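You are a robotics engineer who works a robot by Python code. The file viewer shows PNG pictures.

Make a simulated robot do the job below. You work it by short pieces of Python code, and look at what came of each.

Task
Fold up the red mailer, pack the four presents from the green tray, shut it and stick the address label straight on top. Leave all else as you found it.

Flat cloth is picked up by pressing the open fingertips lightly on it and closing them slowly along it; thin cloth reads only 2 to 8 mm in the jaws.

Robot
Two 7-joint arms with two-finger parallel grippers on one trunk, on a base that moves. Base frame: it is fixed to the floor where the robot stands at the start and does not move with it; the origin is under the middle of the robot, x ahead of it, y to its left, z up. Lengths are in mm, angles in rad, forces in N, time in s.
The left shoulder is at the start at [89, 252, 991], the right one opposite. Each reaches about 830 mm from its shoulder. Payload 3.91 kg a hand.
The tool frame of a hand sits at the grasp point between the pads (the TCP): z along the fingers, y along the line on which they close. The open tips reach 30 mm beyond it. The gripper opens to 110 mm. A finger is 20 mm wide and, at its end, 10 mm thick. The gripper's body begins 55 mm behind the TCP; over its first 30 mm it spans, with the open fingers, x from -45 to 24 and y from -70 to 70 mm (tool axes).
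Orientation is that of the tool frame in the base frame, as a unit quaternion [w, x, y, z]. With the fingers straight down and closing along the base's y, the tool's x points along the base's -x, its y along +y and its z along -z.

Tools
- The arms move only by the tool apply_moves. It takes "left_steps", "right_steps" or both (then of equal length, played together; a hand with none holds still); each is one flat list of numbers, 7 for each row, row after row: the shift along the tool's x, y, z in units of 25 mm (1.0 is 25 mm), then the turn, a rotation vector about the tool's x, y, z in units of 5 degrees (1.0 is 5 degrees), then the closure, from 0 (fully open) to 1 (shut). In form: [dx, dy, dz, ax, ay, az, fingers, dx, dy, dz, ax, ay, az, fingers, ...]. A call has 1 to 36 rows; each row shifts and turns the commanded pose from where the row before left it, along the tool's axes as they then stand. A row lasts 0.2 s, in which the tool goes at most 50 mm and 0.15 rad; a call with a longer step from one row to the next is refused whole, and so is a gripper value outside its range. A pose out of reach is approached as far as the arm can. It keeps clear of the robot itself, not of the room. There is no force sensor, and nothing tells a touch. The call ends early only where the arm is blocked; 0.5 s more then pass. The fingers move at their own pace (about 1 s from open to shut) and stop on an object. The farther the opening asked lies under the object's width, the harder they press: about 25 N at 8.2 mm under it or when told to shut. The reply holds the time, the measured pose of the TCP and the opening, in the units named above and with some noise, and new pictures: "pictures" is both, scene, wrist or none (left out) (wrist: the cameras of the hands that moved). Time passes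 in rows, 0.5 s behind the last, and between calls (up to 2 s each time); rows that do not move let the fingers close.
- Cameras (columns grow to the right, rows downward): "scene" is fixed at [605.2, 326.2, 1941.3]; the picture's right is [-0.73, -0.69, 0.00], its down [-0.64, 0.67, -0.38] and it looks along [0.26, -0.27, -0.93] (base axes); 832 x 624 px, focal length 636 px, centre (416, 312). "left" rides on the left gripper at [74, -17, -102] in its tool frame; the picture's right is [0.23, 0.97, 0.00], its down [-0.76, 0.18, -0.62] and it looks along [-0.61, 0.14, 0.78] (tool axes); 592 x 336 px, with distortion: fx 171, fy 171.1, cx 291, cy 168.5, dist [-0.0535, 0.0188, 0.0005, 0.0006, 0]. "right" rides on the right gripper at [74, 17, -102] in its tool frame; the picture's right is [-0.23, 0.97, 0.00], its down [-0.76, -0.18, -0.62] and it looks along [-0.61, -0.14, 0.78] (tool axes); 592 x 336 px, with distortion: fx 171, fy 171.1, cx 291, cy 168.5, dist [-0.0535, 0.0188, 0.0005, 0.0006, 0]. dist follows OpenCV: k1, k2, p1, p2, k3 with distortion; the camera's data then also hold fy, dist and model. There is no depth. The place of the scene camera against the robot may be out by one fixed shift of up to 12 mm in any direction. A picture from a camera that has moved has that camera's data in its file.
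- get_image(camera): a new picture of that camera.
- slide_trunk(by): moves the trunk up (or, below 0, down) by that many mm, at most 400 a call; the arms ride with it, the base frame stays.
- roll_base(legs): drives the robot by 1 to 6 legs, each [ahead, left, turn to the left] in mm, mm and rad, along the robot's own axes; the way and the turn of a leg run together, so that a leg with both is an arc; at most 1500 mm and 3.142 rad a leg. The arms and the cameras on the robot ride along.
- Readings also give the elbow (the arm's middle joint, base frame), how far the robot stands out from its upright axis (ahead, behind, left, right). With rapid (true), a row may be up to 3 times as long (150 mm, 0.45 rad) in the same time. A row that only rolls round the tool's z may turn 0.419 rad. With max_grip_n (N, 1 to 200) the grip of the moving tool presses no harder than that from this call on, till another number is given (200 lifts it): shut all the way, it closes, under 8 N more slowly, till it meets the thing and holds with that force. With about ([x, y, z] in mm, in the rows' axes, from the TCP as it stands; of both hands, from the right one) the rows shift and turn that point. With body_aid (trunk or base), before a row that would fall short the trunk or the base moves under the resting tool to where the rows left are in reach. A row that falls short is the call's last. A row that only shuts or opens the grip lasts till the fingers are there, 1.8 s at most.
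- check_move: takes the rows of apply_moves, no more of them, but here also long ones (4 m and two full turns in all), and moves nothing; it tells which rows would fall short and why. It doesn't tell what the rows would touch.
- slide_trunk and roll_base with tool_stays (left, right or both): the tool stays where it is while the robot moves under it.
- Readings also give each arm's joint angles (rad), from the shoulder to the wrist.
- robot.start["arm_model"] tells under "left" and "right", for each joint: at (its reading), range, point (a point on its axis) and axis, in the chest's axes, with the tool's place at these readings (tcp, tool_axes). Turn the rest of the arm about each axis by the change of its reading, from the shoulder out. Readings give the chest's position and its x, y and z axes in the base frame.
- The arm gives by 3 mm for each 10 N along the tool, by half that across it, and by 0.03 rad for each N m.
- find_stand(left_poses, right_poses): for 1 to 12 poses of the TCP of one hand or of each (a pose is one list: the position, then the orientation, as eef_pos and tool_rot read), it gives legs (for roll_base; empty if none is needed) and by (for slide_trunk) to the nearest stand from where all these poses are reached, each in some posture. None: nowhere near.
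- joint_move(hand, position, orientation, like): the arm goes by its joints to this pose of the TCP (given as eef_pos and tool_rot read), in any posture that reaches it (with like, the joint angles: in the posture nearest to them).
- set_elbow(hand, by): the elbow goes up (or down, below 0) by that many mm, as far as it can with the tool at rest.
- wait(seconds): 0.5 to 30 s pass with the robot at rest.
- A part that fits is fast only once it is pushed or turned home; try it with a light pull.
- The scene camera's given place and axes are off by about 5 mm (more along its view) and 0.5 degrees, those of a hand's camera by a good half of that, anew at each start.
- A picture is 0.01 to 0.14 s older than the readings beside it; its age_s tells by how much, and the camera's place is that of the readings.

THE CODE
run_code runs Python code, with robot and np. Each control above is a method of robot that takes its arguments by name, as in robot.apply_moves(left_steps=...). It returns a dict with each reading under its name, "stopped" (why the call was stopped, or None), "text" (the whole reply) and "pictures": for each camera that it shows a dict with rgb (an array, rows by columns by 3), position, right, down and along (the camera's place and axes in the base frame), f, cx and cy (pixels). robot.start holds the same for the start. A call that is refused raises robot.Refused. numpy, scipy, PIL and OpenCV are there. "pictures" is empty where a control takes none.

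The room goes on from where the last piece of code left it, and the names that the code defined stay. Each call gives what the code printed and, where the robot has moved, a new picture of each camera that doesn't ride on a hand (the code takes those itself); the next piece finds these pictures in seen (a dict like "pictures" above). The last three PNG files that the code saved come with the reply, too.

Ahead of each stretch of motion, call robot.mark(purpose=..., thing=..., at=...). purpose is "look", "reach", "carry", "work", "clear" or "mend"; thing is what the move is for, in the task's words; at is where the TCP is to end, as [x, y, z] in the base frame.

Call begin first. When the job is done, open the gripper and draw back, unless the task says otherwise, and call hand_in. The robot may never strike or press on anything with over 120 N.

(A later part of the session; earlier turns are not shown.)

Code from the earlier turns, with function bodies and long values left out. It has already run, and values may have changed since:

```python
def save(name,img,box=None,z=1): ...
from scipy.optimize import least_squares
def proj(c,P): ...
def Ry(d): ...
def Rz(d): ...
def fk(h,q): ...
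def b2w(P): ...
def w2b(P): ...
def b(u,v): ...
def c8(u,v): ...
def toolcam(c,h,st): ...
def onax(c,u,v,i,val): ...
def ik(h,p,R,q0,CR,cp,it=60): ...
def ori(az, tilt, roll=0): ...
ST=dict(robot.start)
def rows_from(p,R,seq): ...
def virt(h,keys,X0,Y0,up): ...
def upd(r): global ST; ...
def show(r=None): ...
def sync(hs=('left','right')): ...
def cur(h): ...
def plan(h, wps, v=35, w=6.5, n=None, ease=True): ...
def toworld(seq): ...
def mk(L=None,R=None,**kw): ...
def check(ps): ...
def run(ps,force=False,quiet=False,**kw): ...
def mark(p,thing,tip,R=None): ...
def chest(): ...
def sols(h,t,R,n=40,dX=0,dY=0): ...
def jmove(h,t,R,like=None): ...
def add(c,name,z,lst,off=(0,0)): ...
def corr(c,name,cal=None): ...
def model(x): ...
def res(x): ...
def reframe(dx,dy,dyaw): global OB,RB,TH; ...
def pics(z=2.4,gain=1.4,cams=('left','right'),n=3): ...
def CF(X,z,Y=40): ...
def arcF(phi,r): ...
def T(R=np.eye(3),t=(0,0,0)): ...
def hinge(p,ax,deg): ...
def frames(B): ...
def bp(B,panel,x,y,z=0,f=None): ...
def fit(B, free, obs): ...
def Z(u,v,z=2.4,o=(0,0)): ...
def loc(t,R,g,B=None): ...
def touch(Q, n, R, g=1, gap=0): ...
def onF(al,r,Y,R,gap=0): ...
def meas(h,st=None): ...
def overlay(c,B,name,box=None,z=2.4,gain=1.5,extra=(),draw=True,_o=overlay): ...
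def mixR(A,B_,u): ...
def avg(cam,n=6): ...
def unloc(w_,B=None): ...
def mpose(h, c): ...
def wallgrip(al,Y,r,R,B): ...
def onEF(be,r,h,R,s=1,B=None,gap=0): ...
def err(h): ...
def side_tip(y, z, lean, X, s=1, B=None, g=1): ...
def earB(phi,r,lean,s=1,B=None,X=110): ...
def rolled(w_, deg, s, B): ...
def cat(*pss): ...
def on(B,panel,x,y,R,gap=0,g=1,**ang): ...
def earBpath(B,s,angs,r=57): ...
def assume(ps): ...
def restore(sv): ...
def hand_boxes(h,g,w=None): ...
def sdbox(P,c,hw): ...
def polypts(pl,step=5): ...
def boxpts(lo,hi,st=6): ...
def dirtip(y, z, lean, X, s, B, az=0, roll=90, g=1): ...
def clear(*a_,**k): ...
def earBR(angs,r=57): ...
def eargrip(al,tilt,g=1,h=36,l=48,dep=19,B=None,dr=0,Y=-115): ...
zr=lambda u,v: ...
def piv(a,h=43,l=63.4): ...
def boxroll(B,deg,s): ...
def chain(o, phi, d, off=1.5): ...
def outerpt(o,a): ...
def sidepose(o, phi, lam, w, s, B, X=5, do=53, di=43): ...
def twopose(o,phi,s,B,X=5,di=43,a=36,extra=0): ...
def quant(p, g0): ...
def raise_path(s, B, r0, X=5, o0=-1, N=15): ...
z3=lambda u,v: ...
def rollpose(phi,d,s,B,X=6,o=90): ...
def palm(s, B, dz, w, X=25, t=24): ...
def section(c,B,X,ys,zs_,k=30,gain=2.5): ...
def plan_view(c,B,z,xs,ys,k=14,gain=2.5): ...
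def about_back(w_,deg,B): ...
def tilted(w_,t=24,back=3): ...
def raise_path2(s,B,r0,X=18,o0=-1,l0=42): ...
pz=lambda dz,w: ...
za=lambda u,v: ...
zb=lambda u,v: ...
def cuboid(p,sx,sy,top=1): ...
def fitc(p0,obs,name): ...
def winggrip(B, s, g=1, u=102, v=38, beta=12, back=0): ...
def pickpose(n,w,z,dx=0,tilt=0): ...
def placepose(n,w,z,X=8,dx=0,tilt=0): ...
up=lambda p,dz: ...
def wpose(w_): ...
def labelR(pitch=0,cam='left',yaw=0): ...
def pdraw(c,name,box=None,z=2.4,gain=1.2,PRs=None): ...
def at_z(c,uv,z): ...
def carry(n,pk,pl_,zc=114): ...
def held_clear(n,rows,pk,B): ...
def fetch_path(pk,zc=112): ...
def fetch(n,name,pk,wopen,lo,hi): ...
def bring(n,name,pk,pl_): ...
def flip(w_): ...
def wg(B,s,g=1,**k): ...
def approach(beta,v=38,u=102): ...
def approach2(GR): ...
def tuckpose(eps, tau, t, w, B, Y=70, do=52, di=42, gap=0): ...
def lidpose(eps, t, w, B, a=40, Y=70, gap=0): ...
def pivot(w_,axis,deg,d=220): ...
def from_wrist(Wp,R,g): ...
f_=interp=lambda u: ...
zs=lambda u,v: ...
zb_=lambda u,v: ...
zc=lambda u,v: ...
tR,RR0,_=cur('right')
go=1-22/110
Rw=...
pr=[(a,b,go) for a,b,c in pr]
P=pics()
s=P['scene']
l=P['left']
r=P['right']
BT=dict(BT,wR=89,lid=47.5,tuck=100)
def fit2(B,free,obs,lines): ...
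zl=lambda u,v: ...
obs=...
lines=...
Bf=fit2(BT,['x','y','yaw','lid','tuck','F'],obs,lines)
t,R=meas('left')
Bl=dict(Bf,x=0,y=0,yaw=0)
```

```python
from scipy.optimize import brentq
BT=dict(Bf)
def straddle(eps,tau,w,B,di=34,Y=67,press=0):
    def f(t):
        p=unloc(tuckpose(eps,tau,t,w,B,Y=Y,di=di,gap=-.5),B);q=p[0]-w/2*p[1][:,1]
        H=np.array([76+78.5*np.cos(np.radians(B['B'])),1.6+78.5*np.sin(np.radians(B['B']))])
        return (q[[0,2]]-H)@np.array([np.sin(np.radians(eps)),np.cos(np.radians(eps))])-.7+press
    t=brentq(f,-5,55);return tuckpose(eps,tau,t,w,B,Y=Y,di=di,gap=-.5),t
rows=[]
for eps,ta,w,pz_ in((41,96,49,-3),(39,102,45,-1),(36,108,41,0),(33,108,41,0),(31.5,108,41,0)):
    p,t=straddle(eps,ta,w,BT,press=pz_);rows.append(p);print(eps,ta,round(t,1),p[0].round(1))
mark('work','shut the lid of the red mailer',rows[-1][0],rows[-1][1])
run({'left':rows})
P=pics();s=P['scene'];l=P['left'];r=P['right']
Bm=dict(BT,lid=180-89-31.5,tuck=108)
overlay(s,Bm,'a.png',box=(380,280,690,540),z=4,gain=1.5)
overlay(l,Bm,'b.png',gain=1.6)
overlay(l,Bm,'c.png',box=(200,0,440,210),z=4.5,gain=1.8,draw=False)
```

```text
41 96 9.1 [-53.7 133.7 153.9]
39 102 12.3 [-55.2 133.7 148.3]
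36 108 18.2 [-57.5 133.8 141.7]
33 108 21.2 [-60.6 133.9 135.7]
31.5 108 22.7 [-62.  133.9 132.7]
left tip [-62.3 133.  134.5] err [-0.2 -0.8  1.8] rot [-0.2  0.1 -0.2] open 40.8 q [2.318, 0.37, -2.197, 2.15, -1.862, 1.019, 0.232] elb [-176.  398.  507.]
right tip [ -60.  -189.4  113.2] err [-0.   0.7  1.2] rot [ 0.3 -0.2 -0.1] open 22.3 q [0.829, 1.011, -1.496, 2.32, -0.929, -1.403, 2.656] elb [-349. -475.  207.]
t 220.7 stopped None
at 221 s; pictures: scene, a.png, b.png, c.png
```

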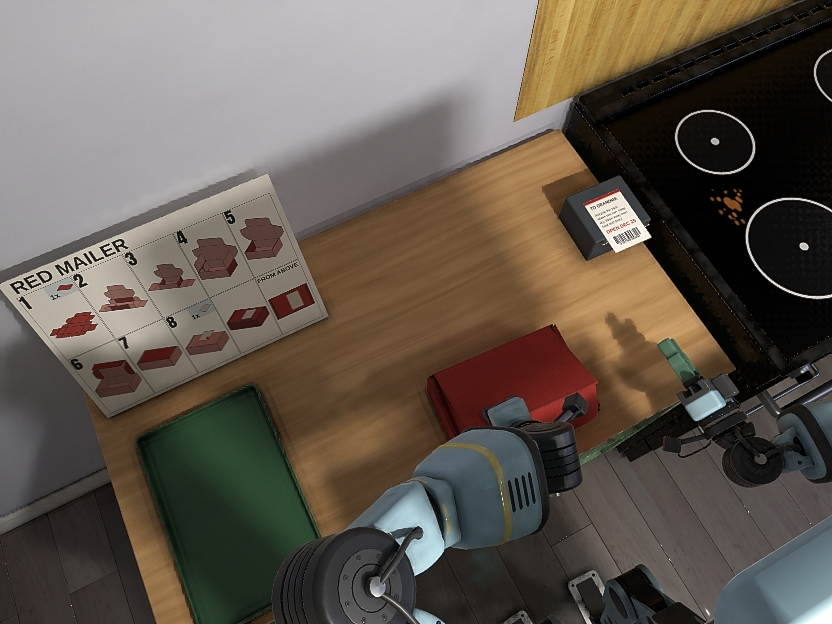

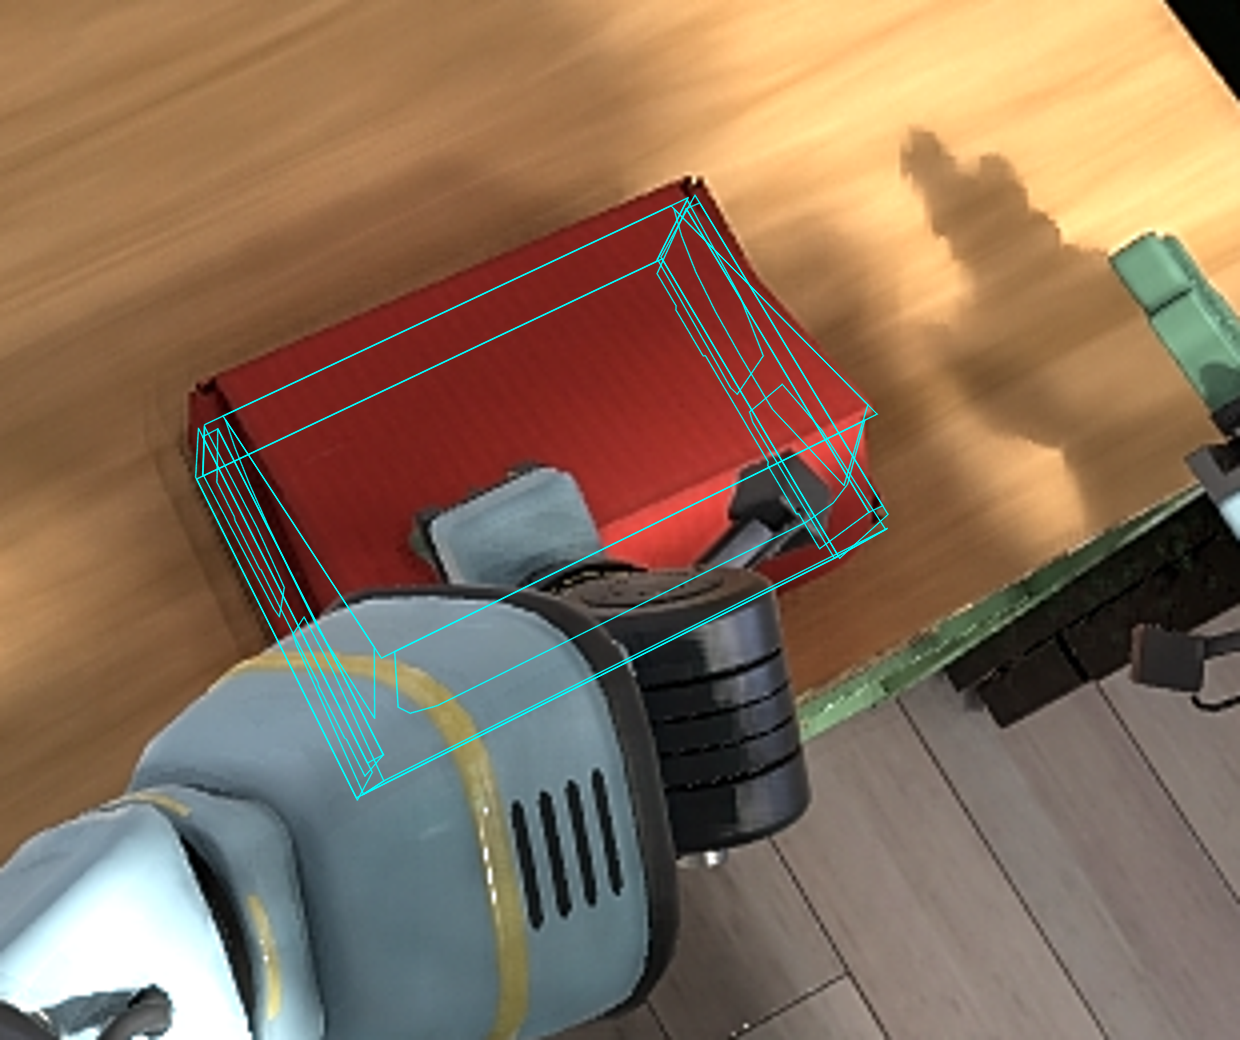

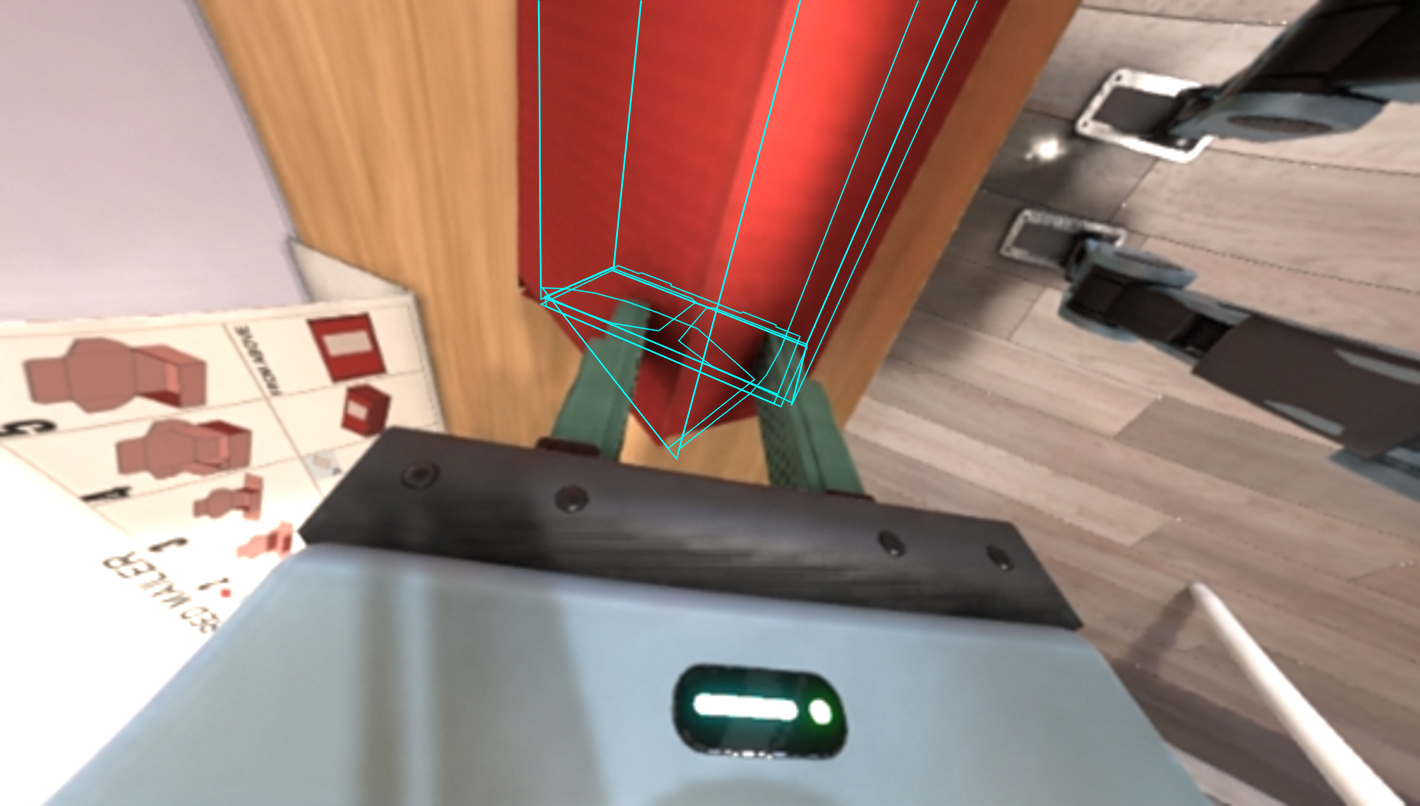

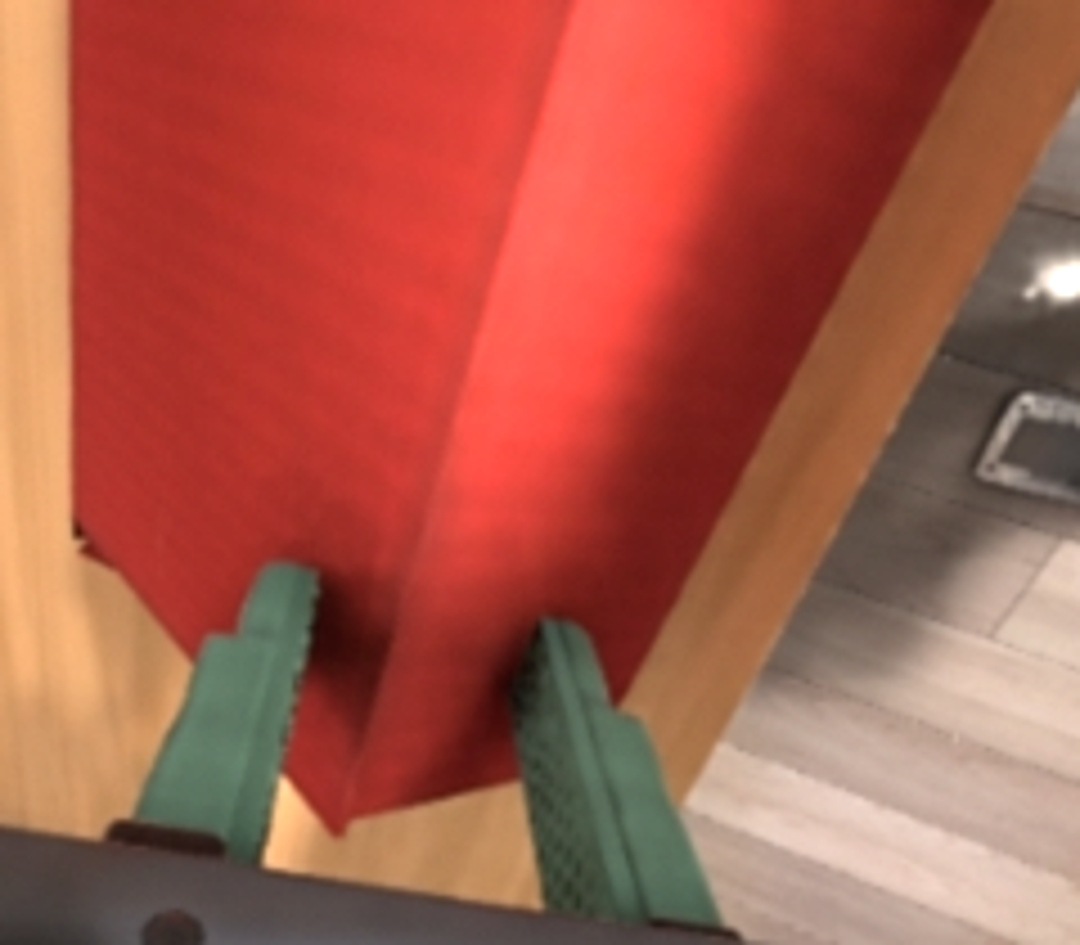

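```python
overlay(s,Bm,'a.png',box=(520,310,620,450),z=8,gain=1.8,draw=False)
obs=[(s,'B',(154.5,115,-1),zs(198,388)),(s,'B',(154.5,-115,-1),zs(688,179)),(s,'lid',(303,-106.5,-1),zs(876,403)),(s,'floor',(77,119,-1),zs(186,447)),
(l,'B',(154.5,115),zl(78,540)),(l,'lid',(303,106.5,-1),zl(340,837))]
lines=[(s,'tuck',(375,-84,-1),(375,84,-1),zs(800,590)),(l,'tuck',(375,-84,-1),(375,84,-1),zl(990,5)),(l,'tuck',(375,-84,-1),(375,84,-1),zl(660,630)),(l,'lid',(303,-100,-1),(303,100,-1),zl(445,460)),(l,'lid',(303,-100,-1),(303,100,-1),zl(568,10)),(l,'lid',(154.5,-100,-1),(154.5,100,-1),zl(73,10)),(s,'lid',(303,-100,-1),(303,100,-1),zs(610,522)),(l,'tuck',(303,101,-1),(357,101,-1),zl(500,785))]
Bf=fit2(dict(Bm,tuck=85),['x','y','yaw','lid','tuck'],obs,lines)
Bg=fit2(Bf,['x','y','yaw','lid','tuck','z','pitch'],obs,lines)
t,R=meas('left');print(clear('left',(t,R,1-40.8/110),Bf,lim=12))
Bl=dict(Bf,x=0,y=0,yaw=0);print(bp(Bl,'lid',303,0),bp(Bl,'tuck',375,0),bp(Bl,'F',-154.4,0),[unloc((t+sg*20.4*R[:,1],R,0),Bf)[0].round(1) for sg in(1,-1)])
overlay(s,Bf,'b.png',box=(380,280,690,540),z=4,gain=1.5)
```

```text
{'x': -15.7, 'y': 65.3, 'yaw': -3.4, 'lid': 62.4, 'tuck': 82.3} res [1.  1.  3.8 0.7 0.9 1.8 0.4 0.2 0.6 0.9 0.3 0.2 1.9 1.3]
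{'x': -14.7, 'y': 64.4, 'yaw': -3.2, 'lid': 60.9, 'tuck': 83.3, 'z': 0.7, 'pitch': -1.5} res [1.2 0.8 2.7 0.5 0.3 0.2 0.1 0.4 0.9 0.5 0.3 0.9 2.2 0.5]
[('tip-', 'lid', 1.2), ('tip+', 'tuck', -1.3)]
[-53.07   0.   151.07] [-95.63   0.    93.  ] [-81.76   0.    79.79] [array([-69.4,  64.2, 126.7]), array([-31.7,  65.4, 142.4])]
at 221 s; pictures: a.png, b.png
```

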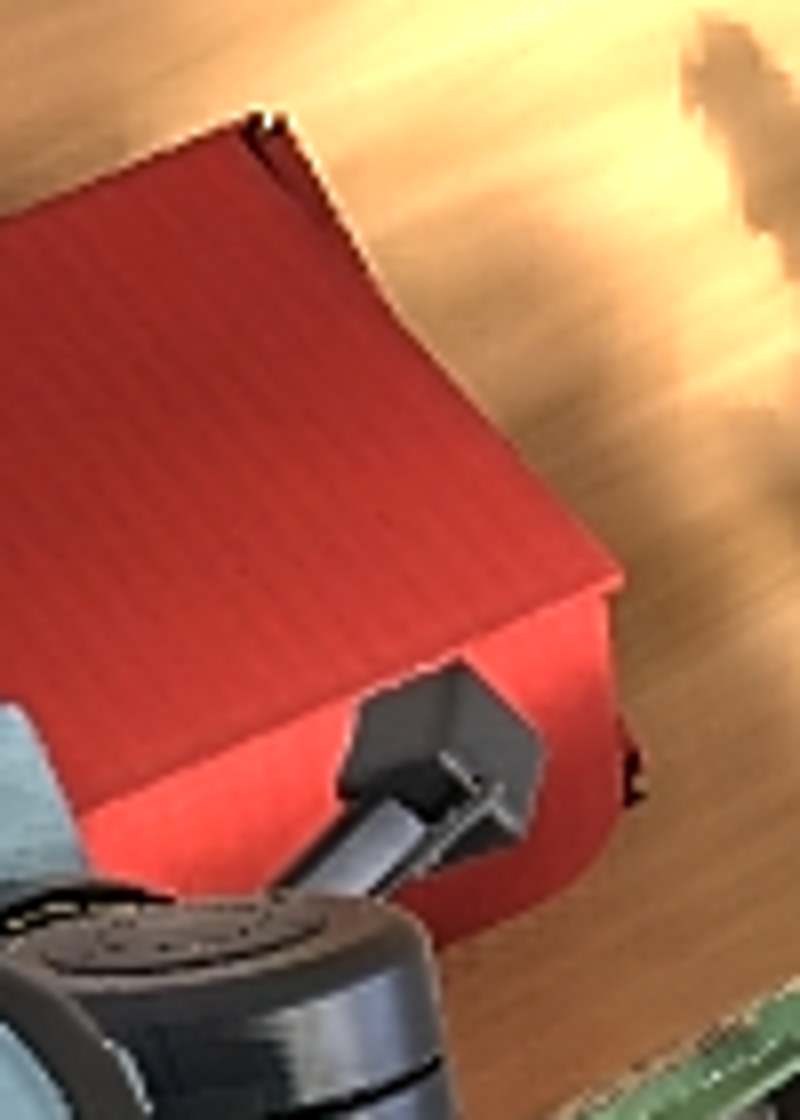

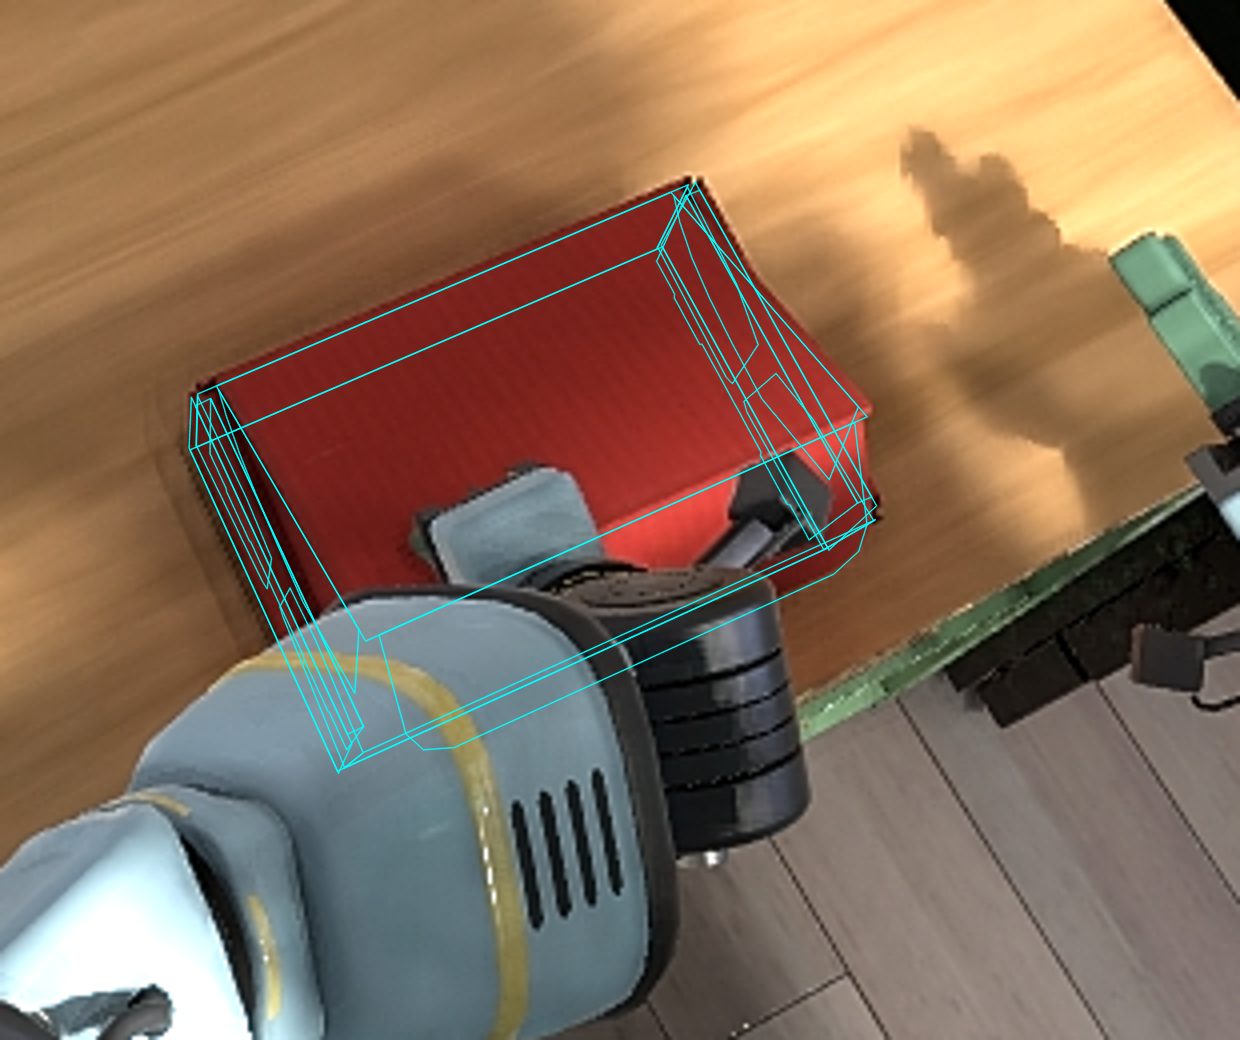

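```python
BT=dict(Bf,x=-15.2,y=65,yaw=-3.3,lid=62,tuck=82.5)
stop=loc([90.5,45,60],ori(90,27,0),1,BT)
tR,RR0,_=cur('right')
Rw=[(np.array([40,-150,118.]),mixR(RR0,stop[1],.55),1),(np.array([100,-10,105.]),mixR(RR0,stop[1],.95),1),(stop[0]+[14,-12,12],stop[1],1),stop]
pr=plan('right',Rw,v=40,w=8);pr=[(a,b,1) for a,b,c in pr]
print(len(pr),sorted(set((i,)+x[:2]+(round(x[2]),) for i,p in enumerate(pr) for x in clear('right',p,BT,lim=12))))
def handpts(h,w_,w=None):
    t,R,g=w_;out=[]
    for c,hw in hand_boxes(h,g,w).values():
        G=np.array(np.meshgrid(*[np.linspace(-1,1,5)]*3)).reshape(3,-1).T;out.append((np.array(c)+G*hw)@R.T+t-30*R[:,2])
    return np.concatenate(out)
from scipy.spatial import cKDTree
print('hand to hand',round(cKDTree(handpts('left',cur('left'))).query(handpts('right',stop))[0].min()))
print(check({'right':pr}))
mark('mend','back stop for shutting the red mailer',stop[0],stop[1])
run({'right':pr})
P=pics();s=P['scene'];l=P['left'];r=P['right']
overlay(l,BT,'a.png',gain=1.6);overlay(r,BT,'b.png',gain=1.6)
```

```text
17 [(16, 'fin+', 'B', 4), (16, 'fin+', 'lid', 4), (16, 'fin-', 'B', 2), (16, 'fin-', 'lid', 2), (16, 'tip+', 'B', 2), (16, 'tip+', 'lid', 2), (16, 'tip-', 'B', 2), (16, 'tip-', 'lid', 2)]
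hand to hand 41
every row is in reach
left tip [-62.4 132.5 134.5] err [-0.3 -1.3  1.8] rot [ 0.   0.3 -0.4] open 40.8 q [2.323, 0.374, -2.194, 2.152, -1.855, 1.021, 0.229] elb [-178.  394.  508.]
right tip [ 81.2 103.6  66.3] err [ 3.2 -1.3  6.2] rot [ 0.5 -0.5 -0.2] open 0.0 q [1.677, 0.131, -1.646, 1.033, 1.775, -1.011, 0.876] elb [-129. -222.  316.]
t 224.6 stopped None
at 225 s; pictures: scene, a.png, b.png
```

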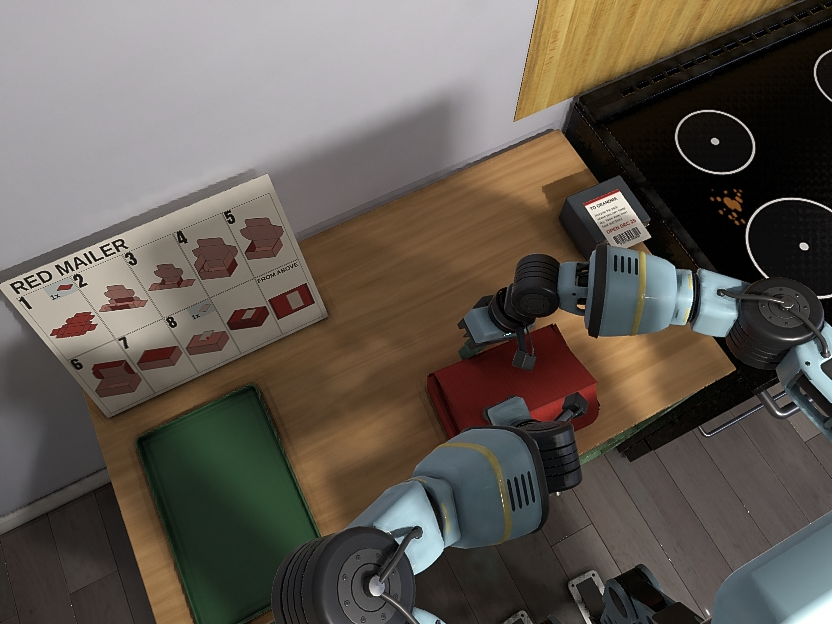

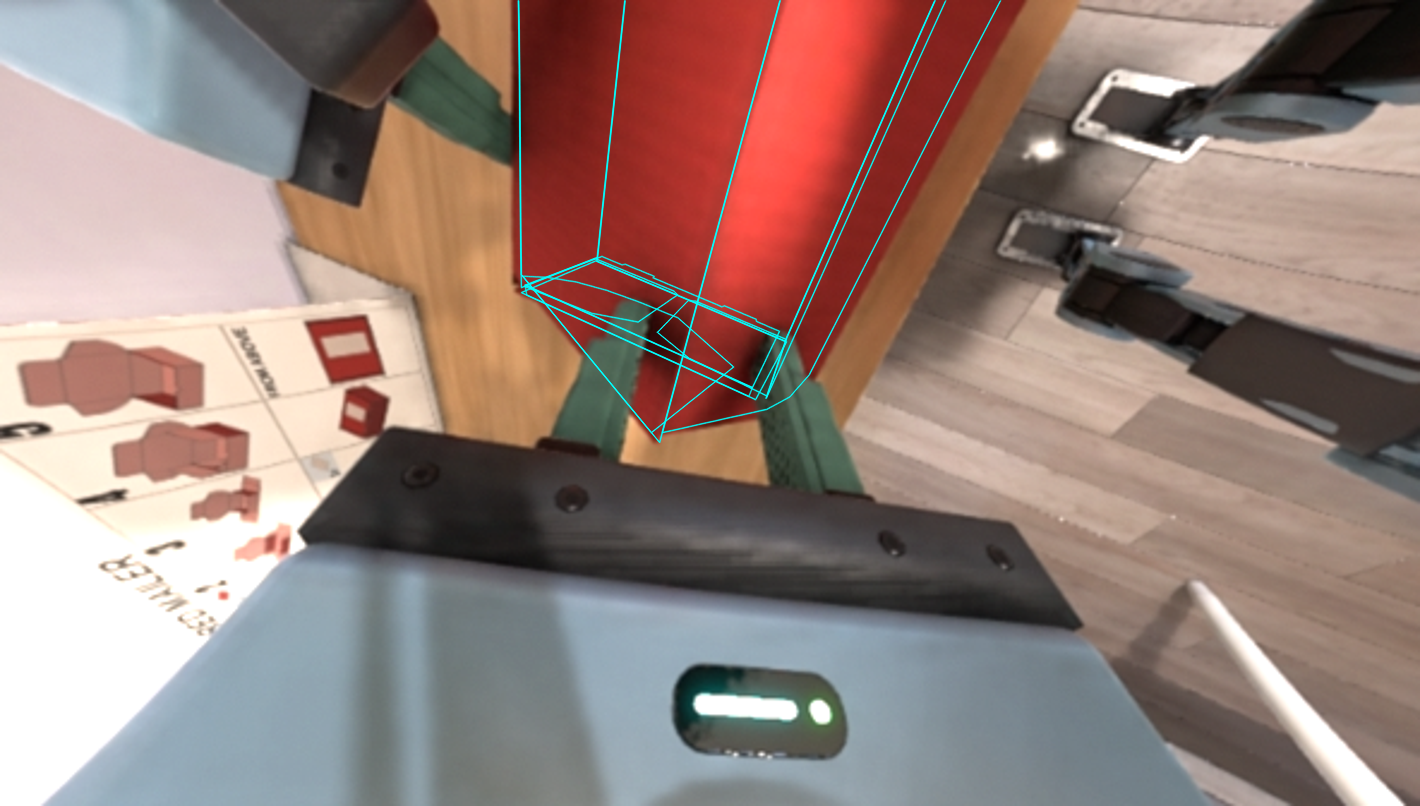

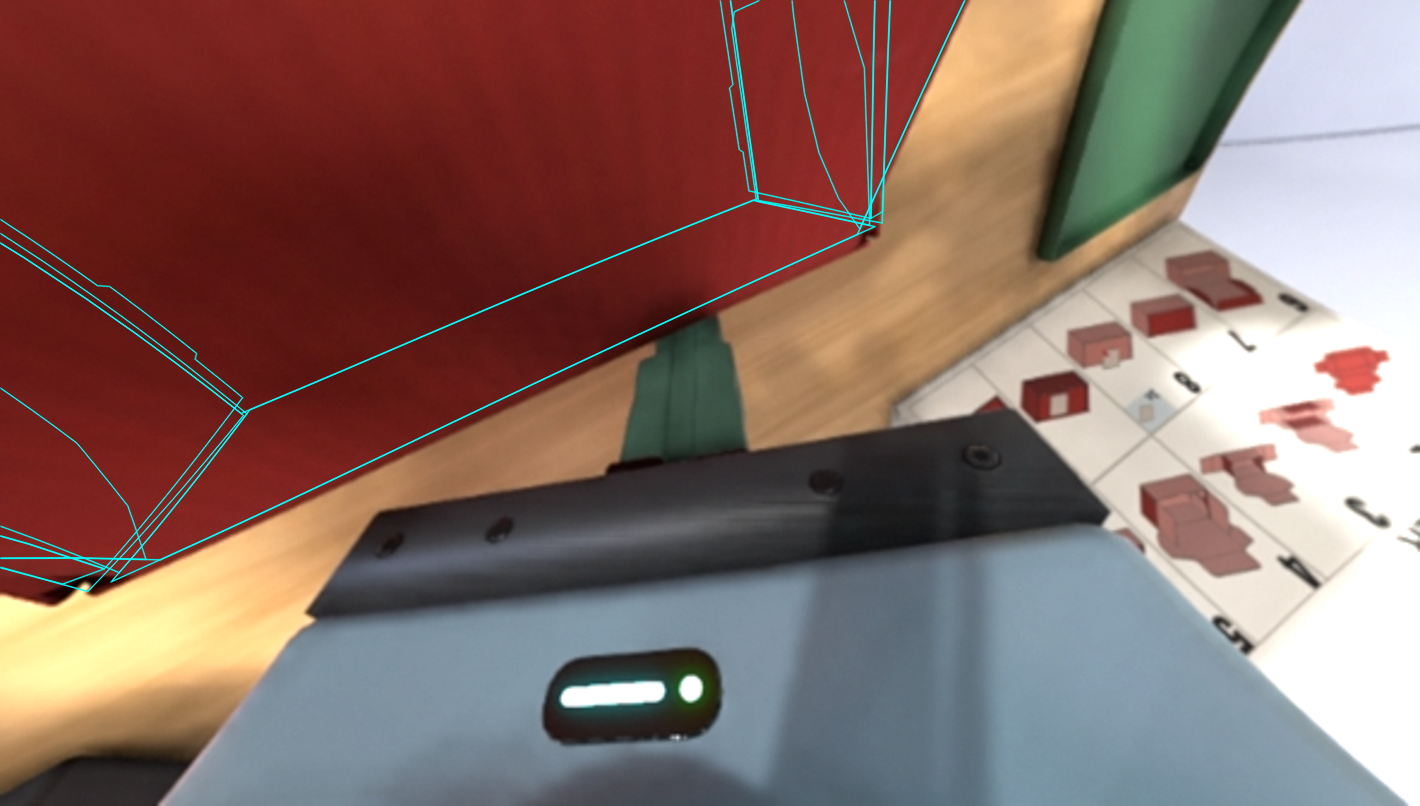

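```python
tL,RL0,g=cur('left');M=Rz(BT['yaw'])
rows=[(tL+M@np.array(d),RL0,g) for d in((3,0,2.5),(8,0,4.5),(13,0,5),(16,0,4.5))]
mark('work','fold the tuck flap inside the front wall',rows[-1][0],RL0)
run({'left':rows})
P=pics();s=P['scene'];l=P['left'];r=P['right']
Bm=dict(BT,lid=59,tuck=106)
overlay(s,Bm,'a.png',box=(380,280,690,540),z=4,gain=1.5,draw=False)
overlay(l,Bm,'b.png',gain=1.6)
overlay(l,Bm,'c.png',box=(200,0,440,210),z=4.5,gain=2.2,draw=False)
```

```text
left tip [-47.6 133.  140.4] err [-1.2  0.2  3.3] rot [-0.2  0.6 -0.5] open 41.3 q [2.347, 0.367, -2.199, 2.105, -1.805, 0.998, 0.168] elb [-174.  395.  506.]
right tip [ 82.  105.   65.6] err [4.1 0.1 5.5] rot [ 0.5 -0.3 -0.3] open 0.0 q [1.688, 0.134, -1.646, 1.045, 1.772, -1.012, 0.887] elb [-132. -223.  316.]
t 225.9 stopped None
at 226 s; pictures: scene, a.png, b.png, c.png
```

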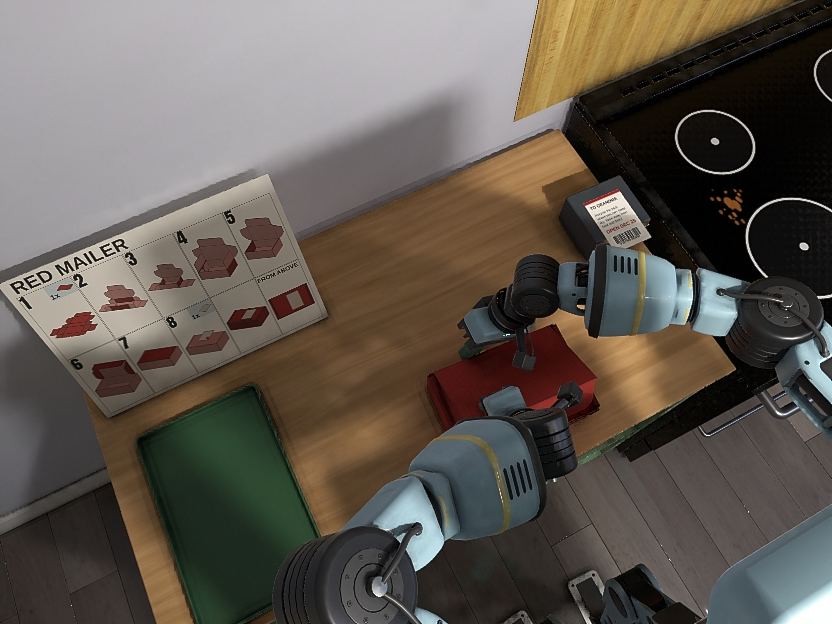

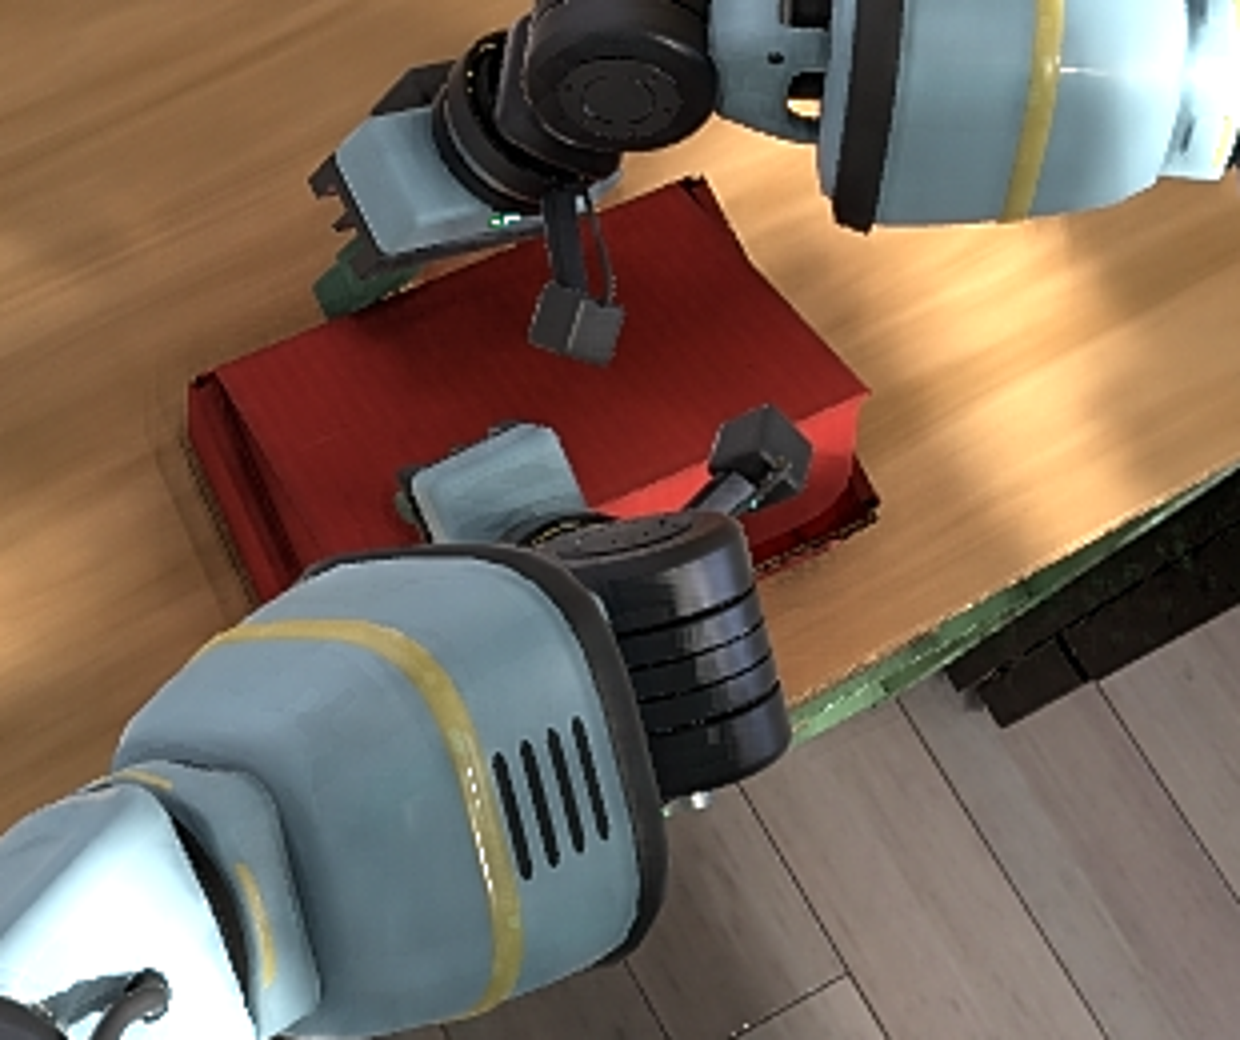

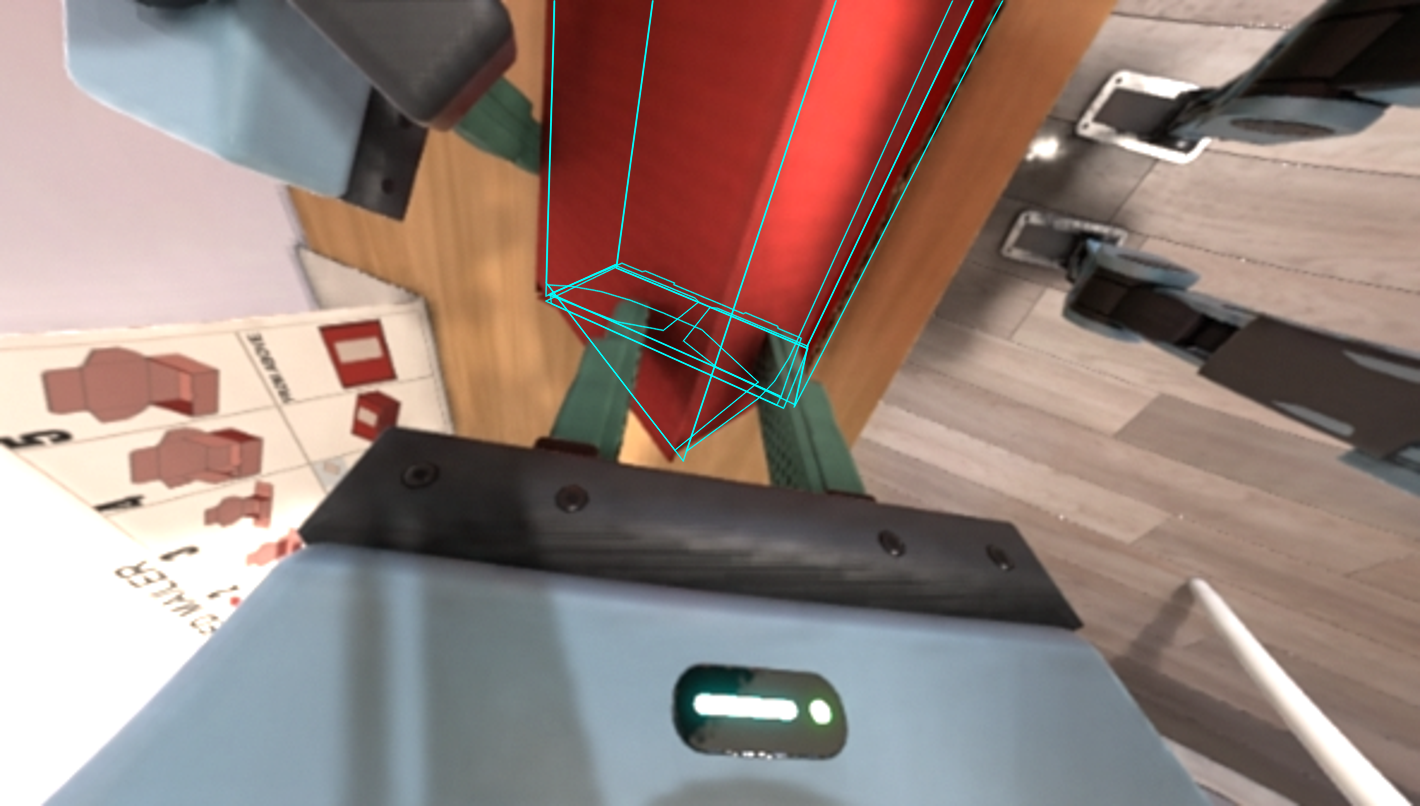

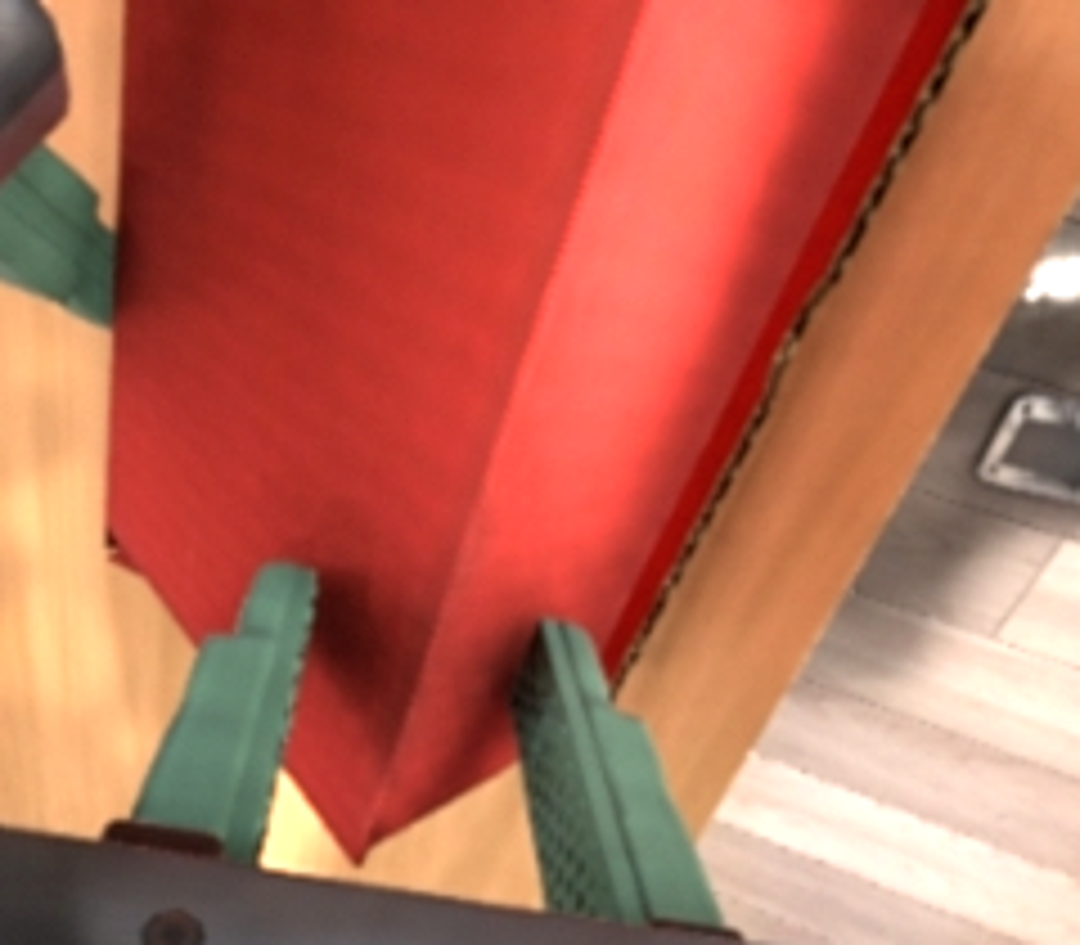

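```python
import inspect
d=pics(n=3)
for h in ('left','right'):
    t,R=meas(h);c=cur(h);print(h,t.round(1),c[0].round(1),c[2],unloc((t,R,0),BT)[0].round(1),err(h).round(1),ST[h+'_gripper_opening'] if h+'_gripper_opening' in ST else None)
print(ST.keys())
save('c.png',np.clip(d['scene']['rgb'][280:480,380:640]*1.3,0,255).astype(np.uint8),z=4)
```

```text
left [-47.6 133.  140.4] [-46.1 133.  137.2] 0.6272727272727272 [-36.2  66.  140.4] [-1.2  0.2  3.3] None
right [ 82.  105.   65.6] [ 77.7 104.7  60. ] 1 [94.8 45.5 65.6] [4.1 0.1 5.5] None
dict_keys(['stopped', 'text', 'clock', 'left_eef_pos', 'left_tool_rot', 'left_opening', 'left_joint angles', 'left_elbow', 'right_eef_pos', 'right_tool_rot', 'right_opening', 'right_joint angles', 'right_elbow', "left joints allow a turn about the tool's z of", 'trunk travel left (down, up)', 'robot x, y, heading', 'stands out', 'chest position', 'chest axes', 'pictures'])
at 226 s; pictures: a.png, b.png, c.png
```

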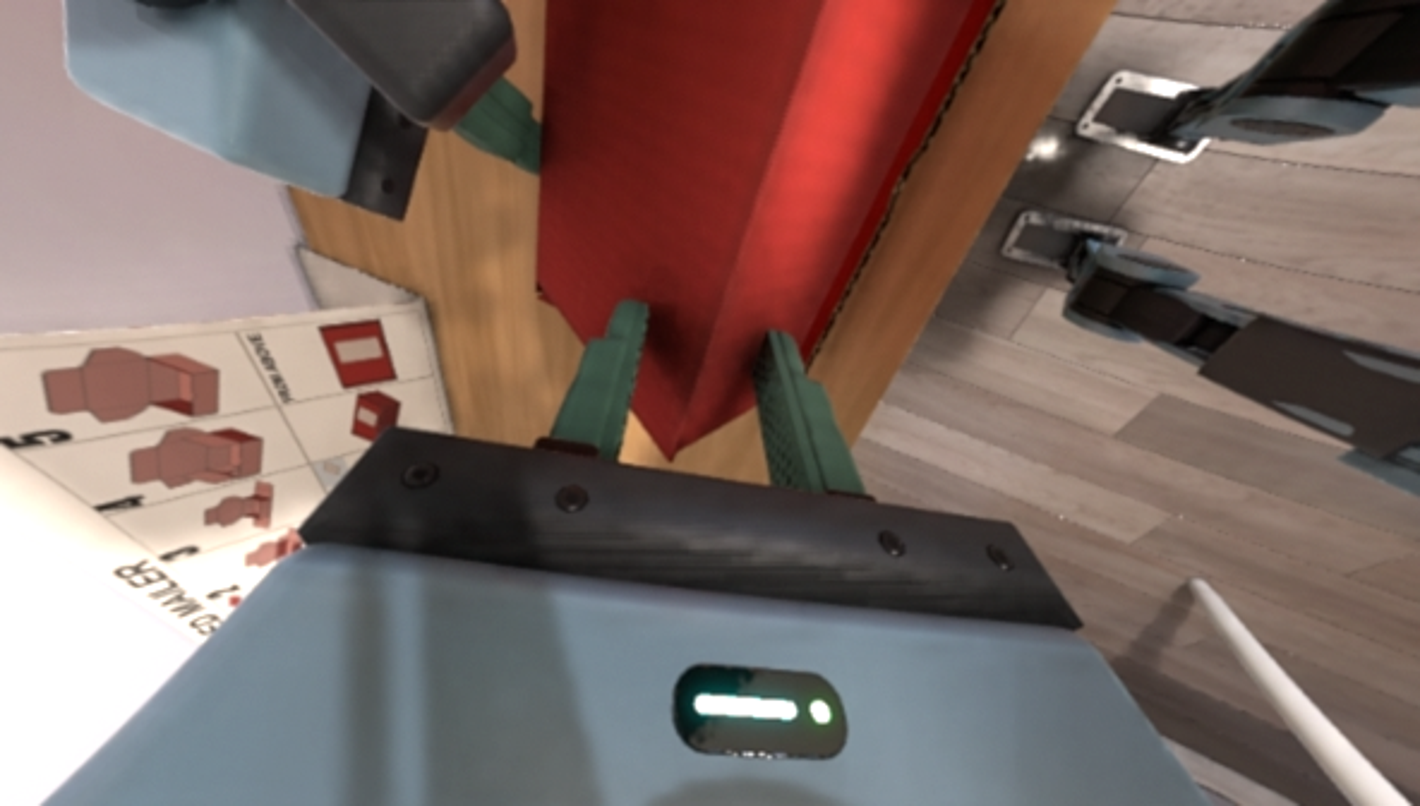

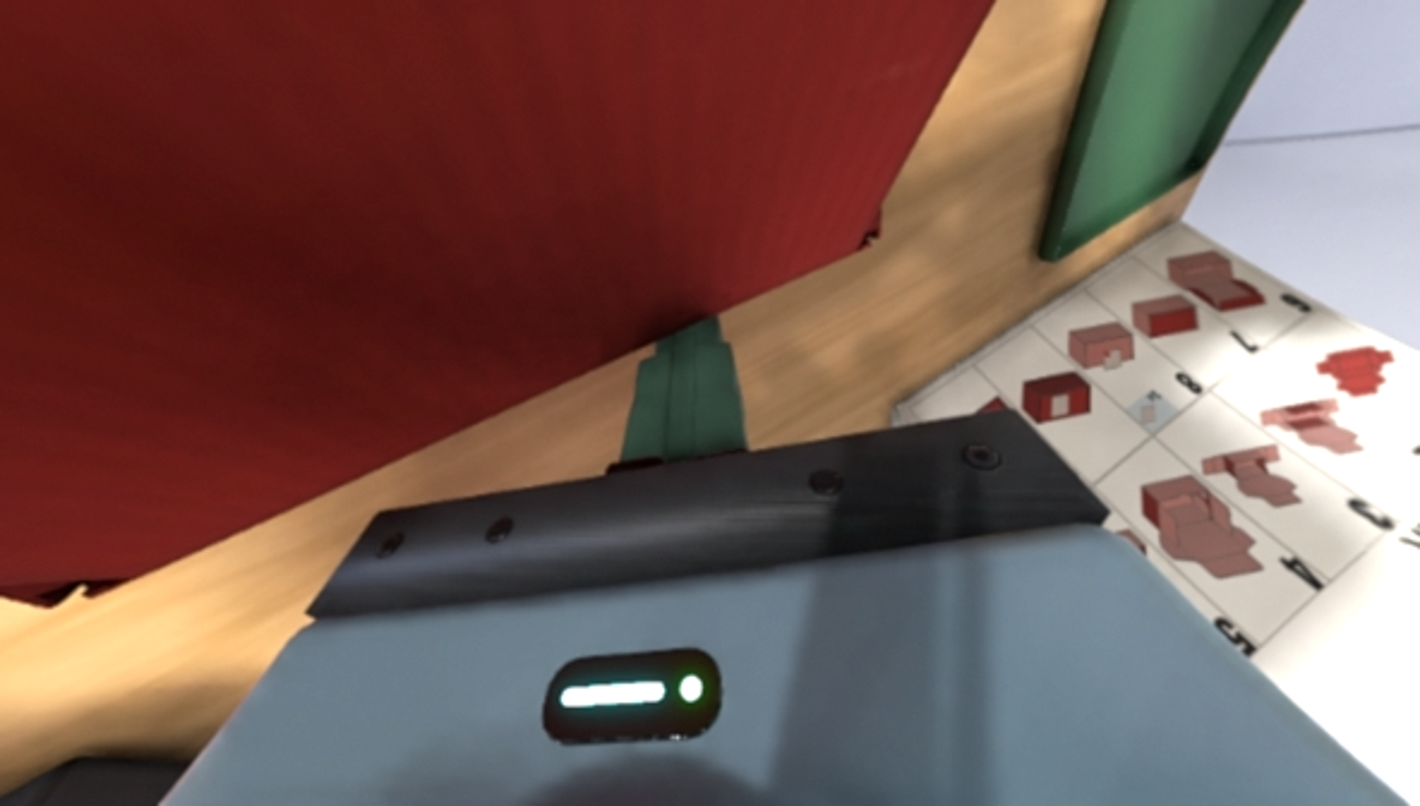

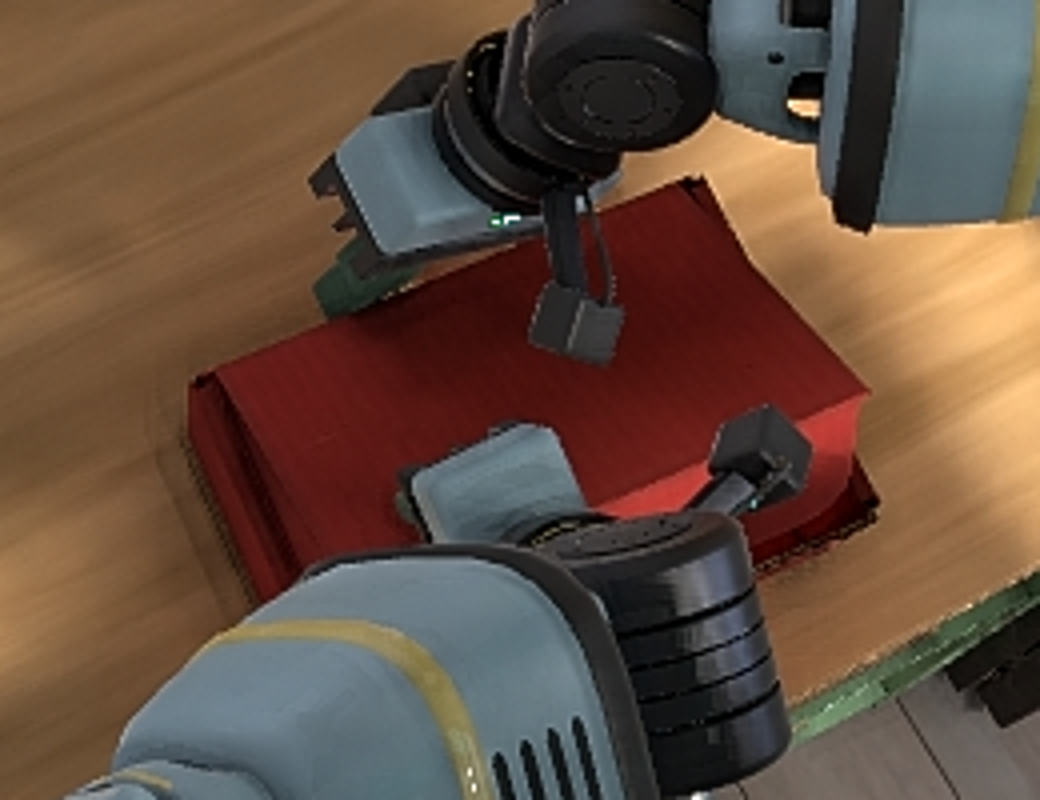

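```python
B=dict(BT)
Hh=np.array([76+78.5*np.cos(np.radians(B['B'])),0,1.6+78.5*np.sin(np.radians(B['B']))])
p0=unloc(cur('left'),B)
def arc(p,deg,turn=1.0):
    M=Ry(-deg)
    return (Hh+M@(p[0]-Hh),Ry(-deg*turn)@p[1],p[2])
for a in (0,5,10,14):
    q=arc(p0,a);w=110*(1-q[2])
    ff=q[0]+w/2*q[1][:,1];rf=q[0]-w/2*q[1][:,1]
    print(a,q[0].round(1),q[1][:,2].round(2),ff.round(1),rf.round(1))
wps=[loc(*arc(p0,a),B) for a in (3.5,7,10.5,14)]
ps=mk(L=wps,v=9,w=3)
print(len(ps['left']),check(ps))
print(clear('left',wps[-1],dict(B,lid=73,tuck=105),8))
```

```text
0 [-34.7  66.1 137.2] [ 0.39  0.01 -0.92] [-53.6  65.5 129.3] [-15.8  66.7 145.1]
5 [-39.3  66.1 127.2] [ 0.46  0.01 -0.89] [-57.4  65.5 117.7] [-21.1  66.7 136.7]
10 [-42.9  66.1 116.9] [ 0.54  0.01 -0.84] [-60.2  65.5 105.8] [-25.7  66.7 127.9]
14 [-45.2  66.1 108.4] [ 0.6   0.01 -0.8 ] [-61.6  65.5  96.1] [-28.8  66.7 120.6]
6 every row is in reach
Traceback (most recent call last):
  File "code110", line 14, in <module>
    print(clear('left',wps[-1],dict(B,lid=73,tuck=105),8))
          ~~~~~^^^^^^^^^^^^^^^^^^^^^^^^^^^^^^^^^^^^^^^^^^
  File "code43", line 4, in clear
    def clear(*a_,**k): return [(x,y,float(z)) for x,y,z in _clear(*a_,**k)]
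                                                            ~~~~~~^^^^^^^^^
  File "code42", line 20, in clear
    objs=dict(ENV if env is None else env)
TypeError: 'int' object is not iterable
at 226 s; pictures: scene
```

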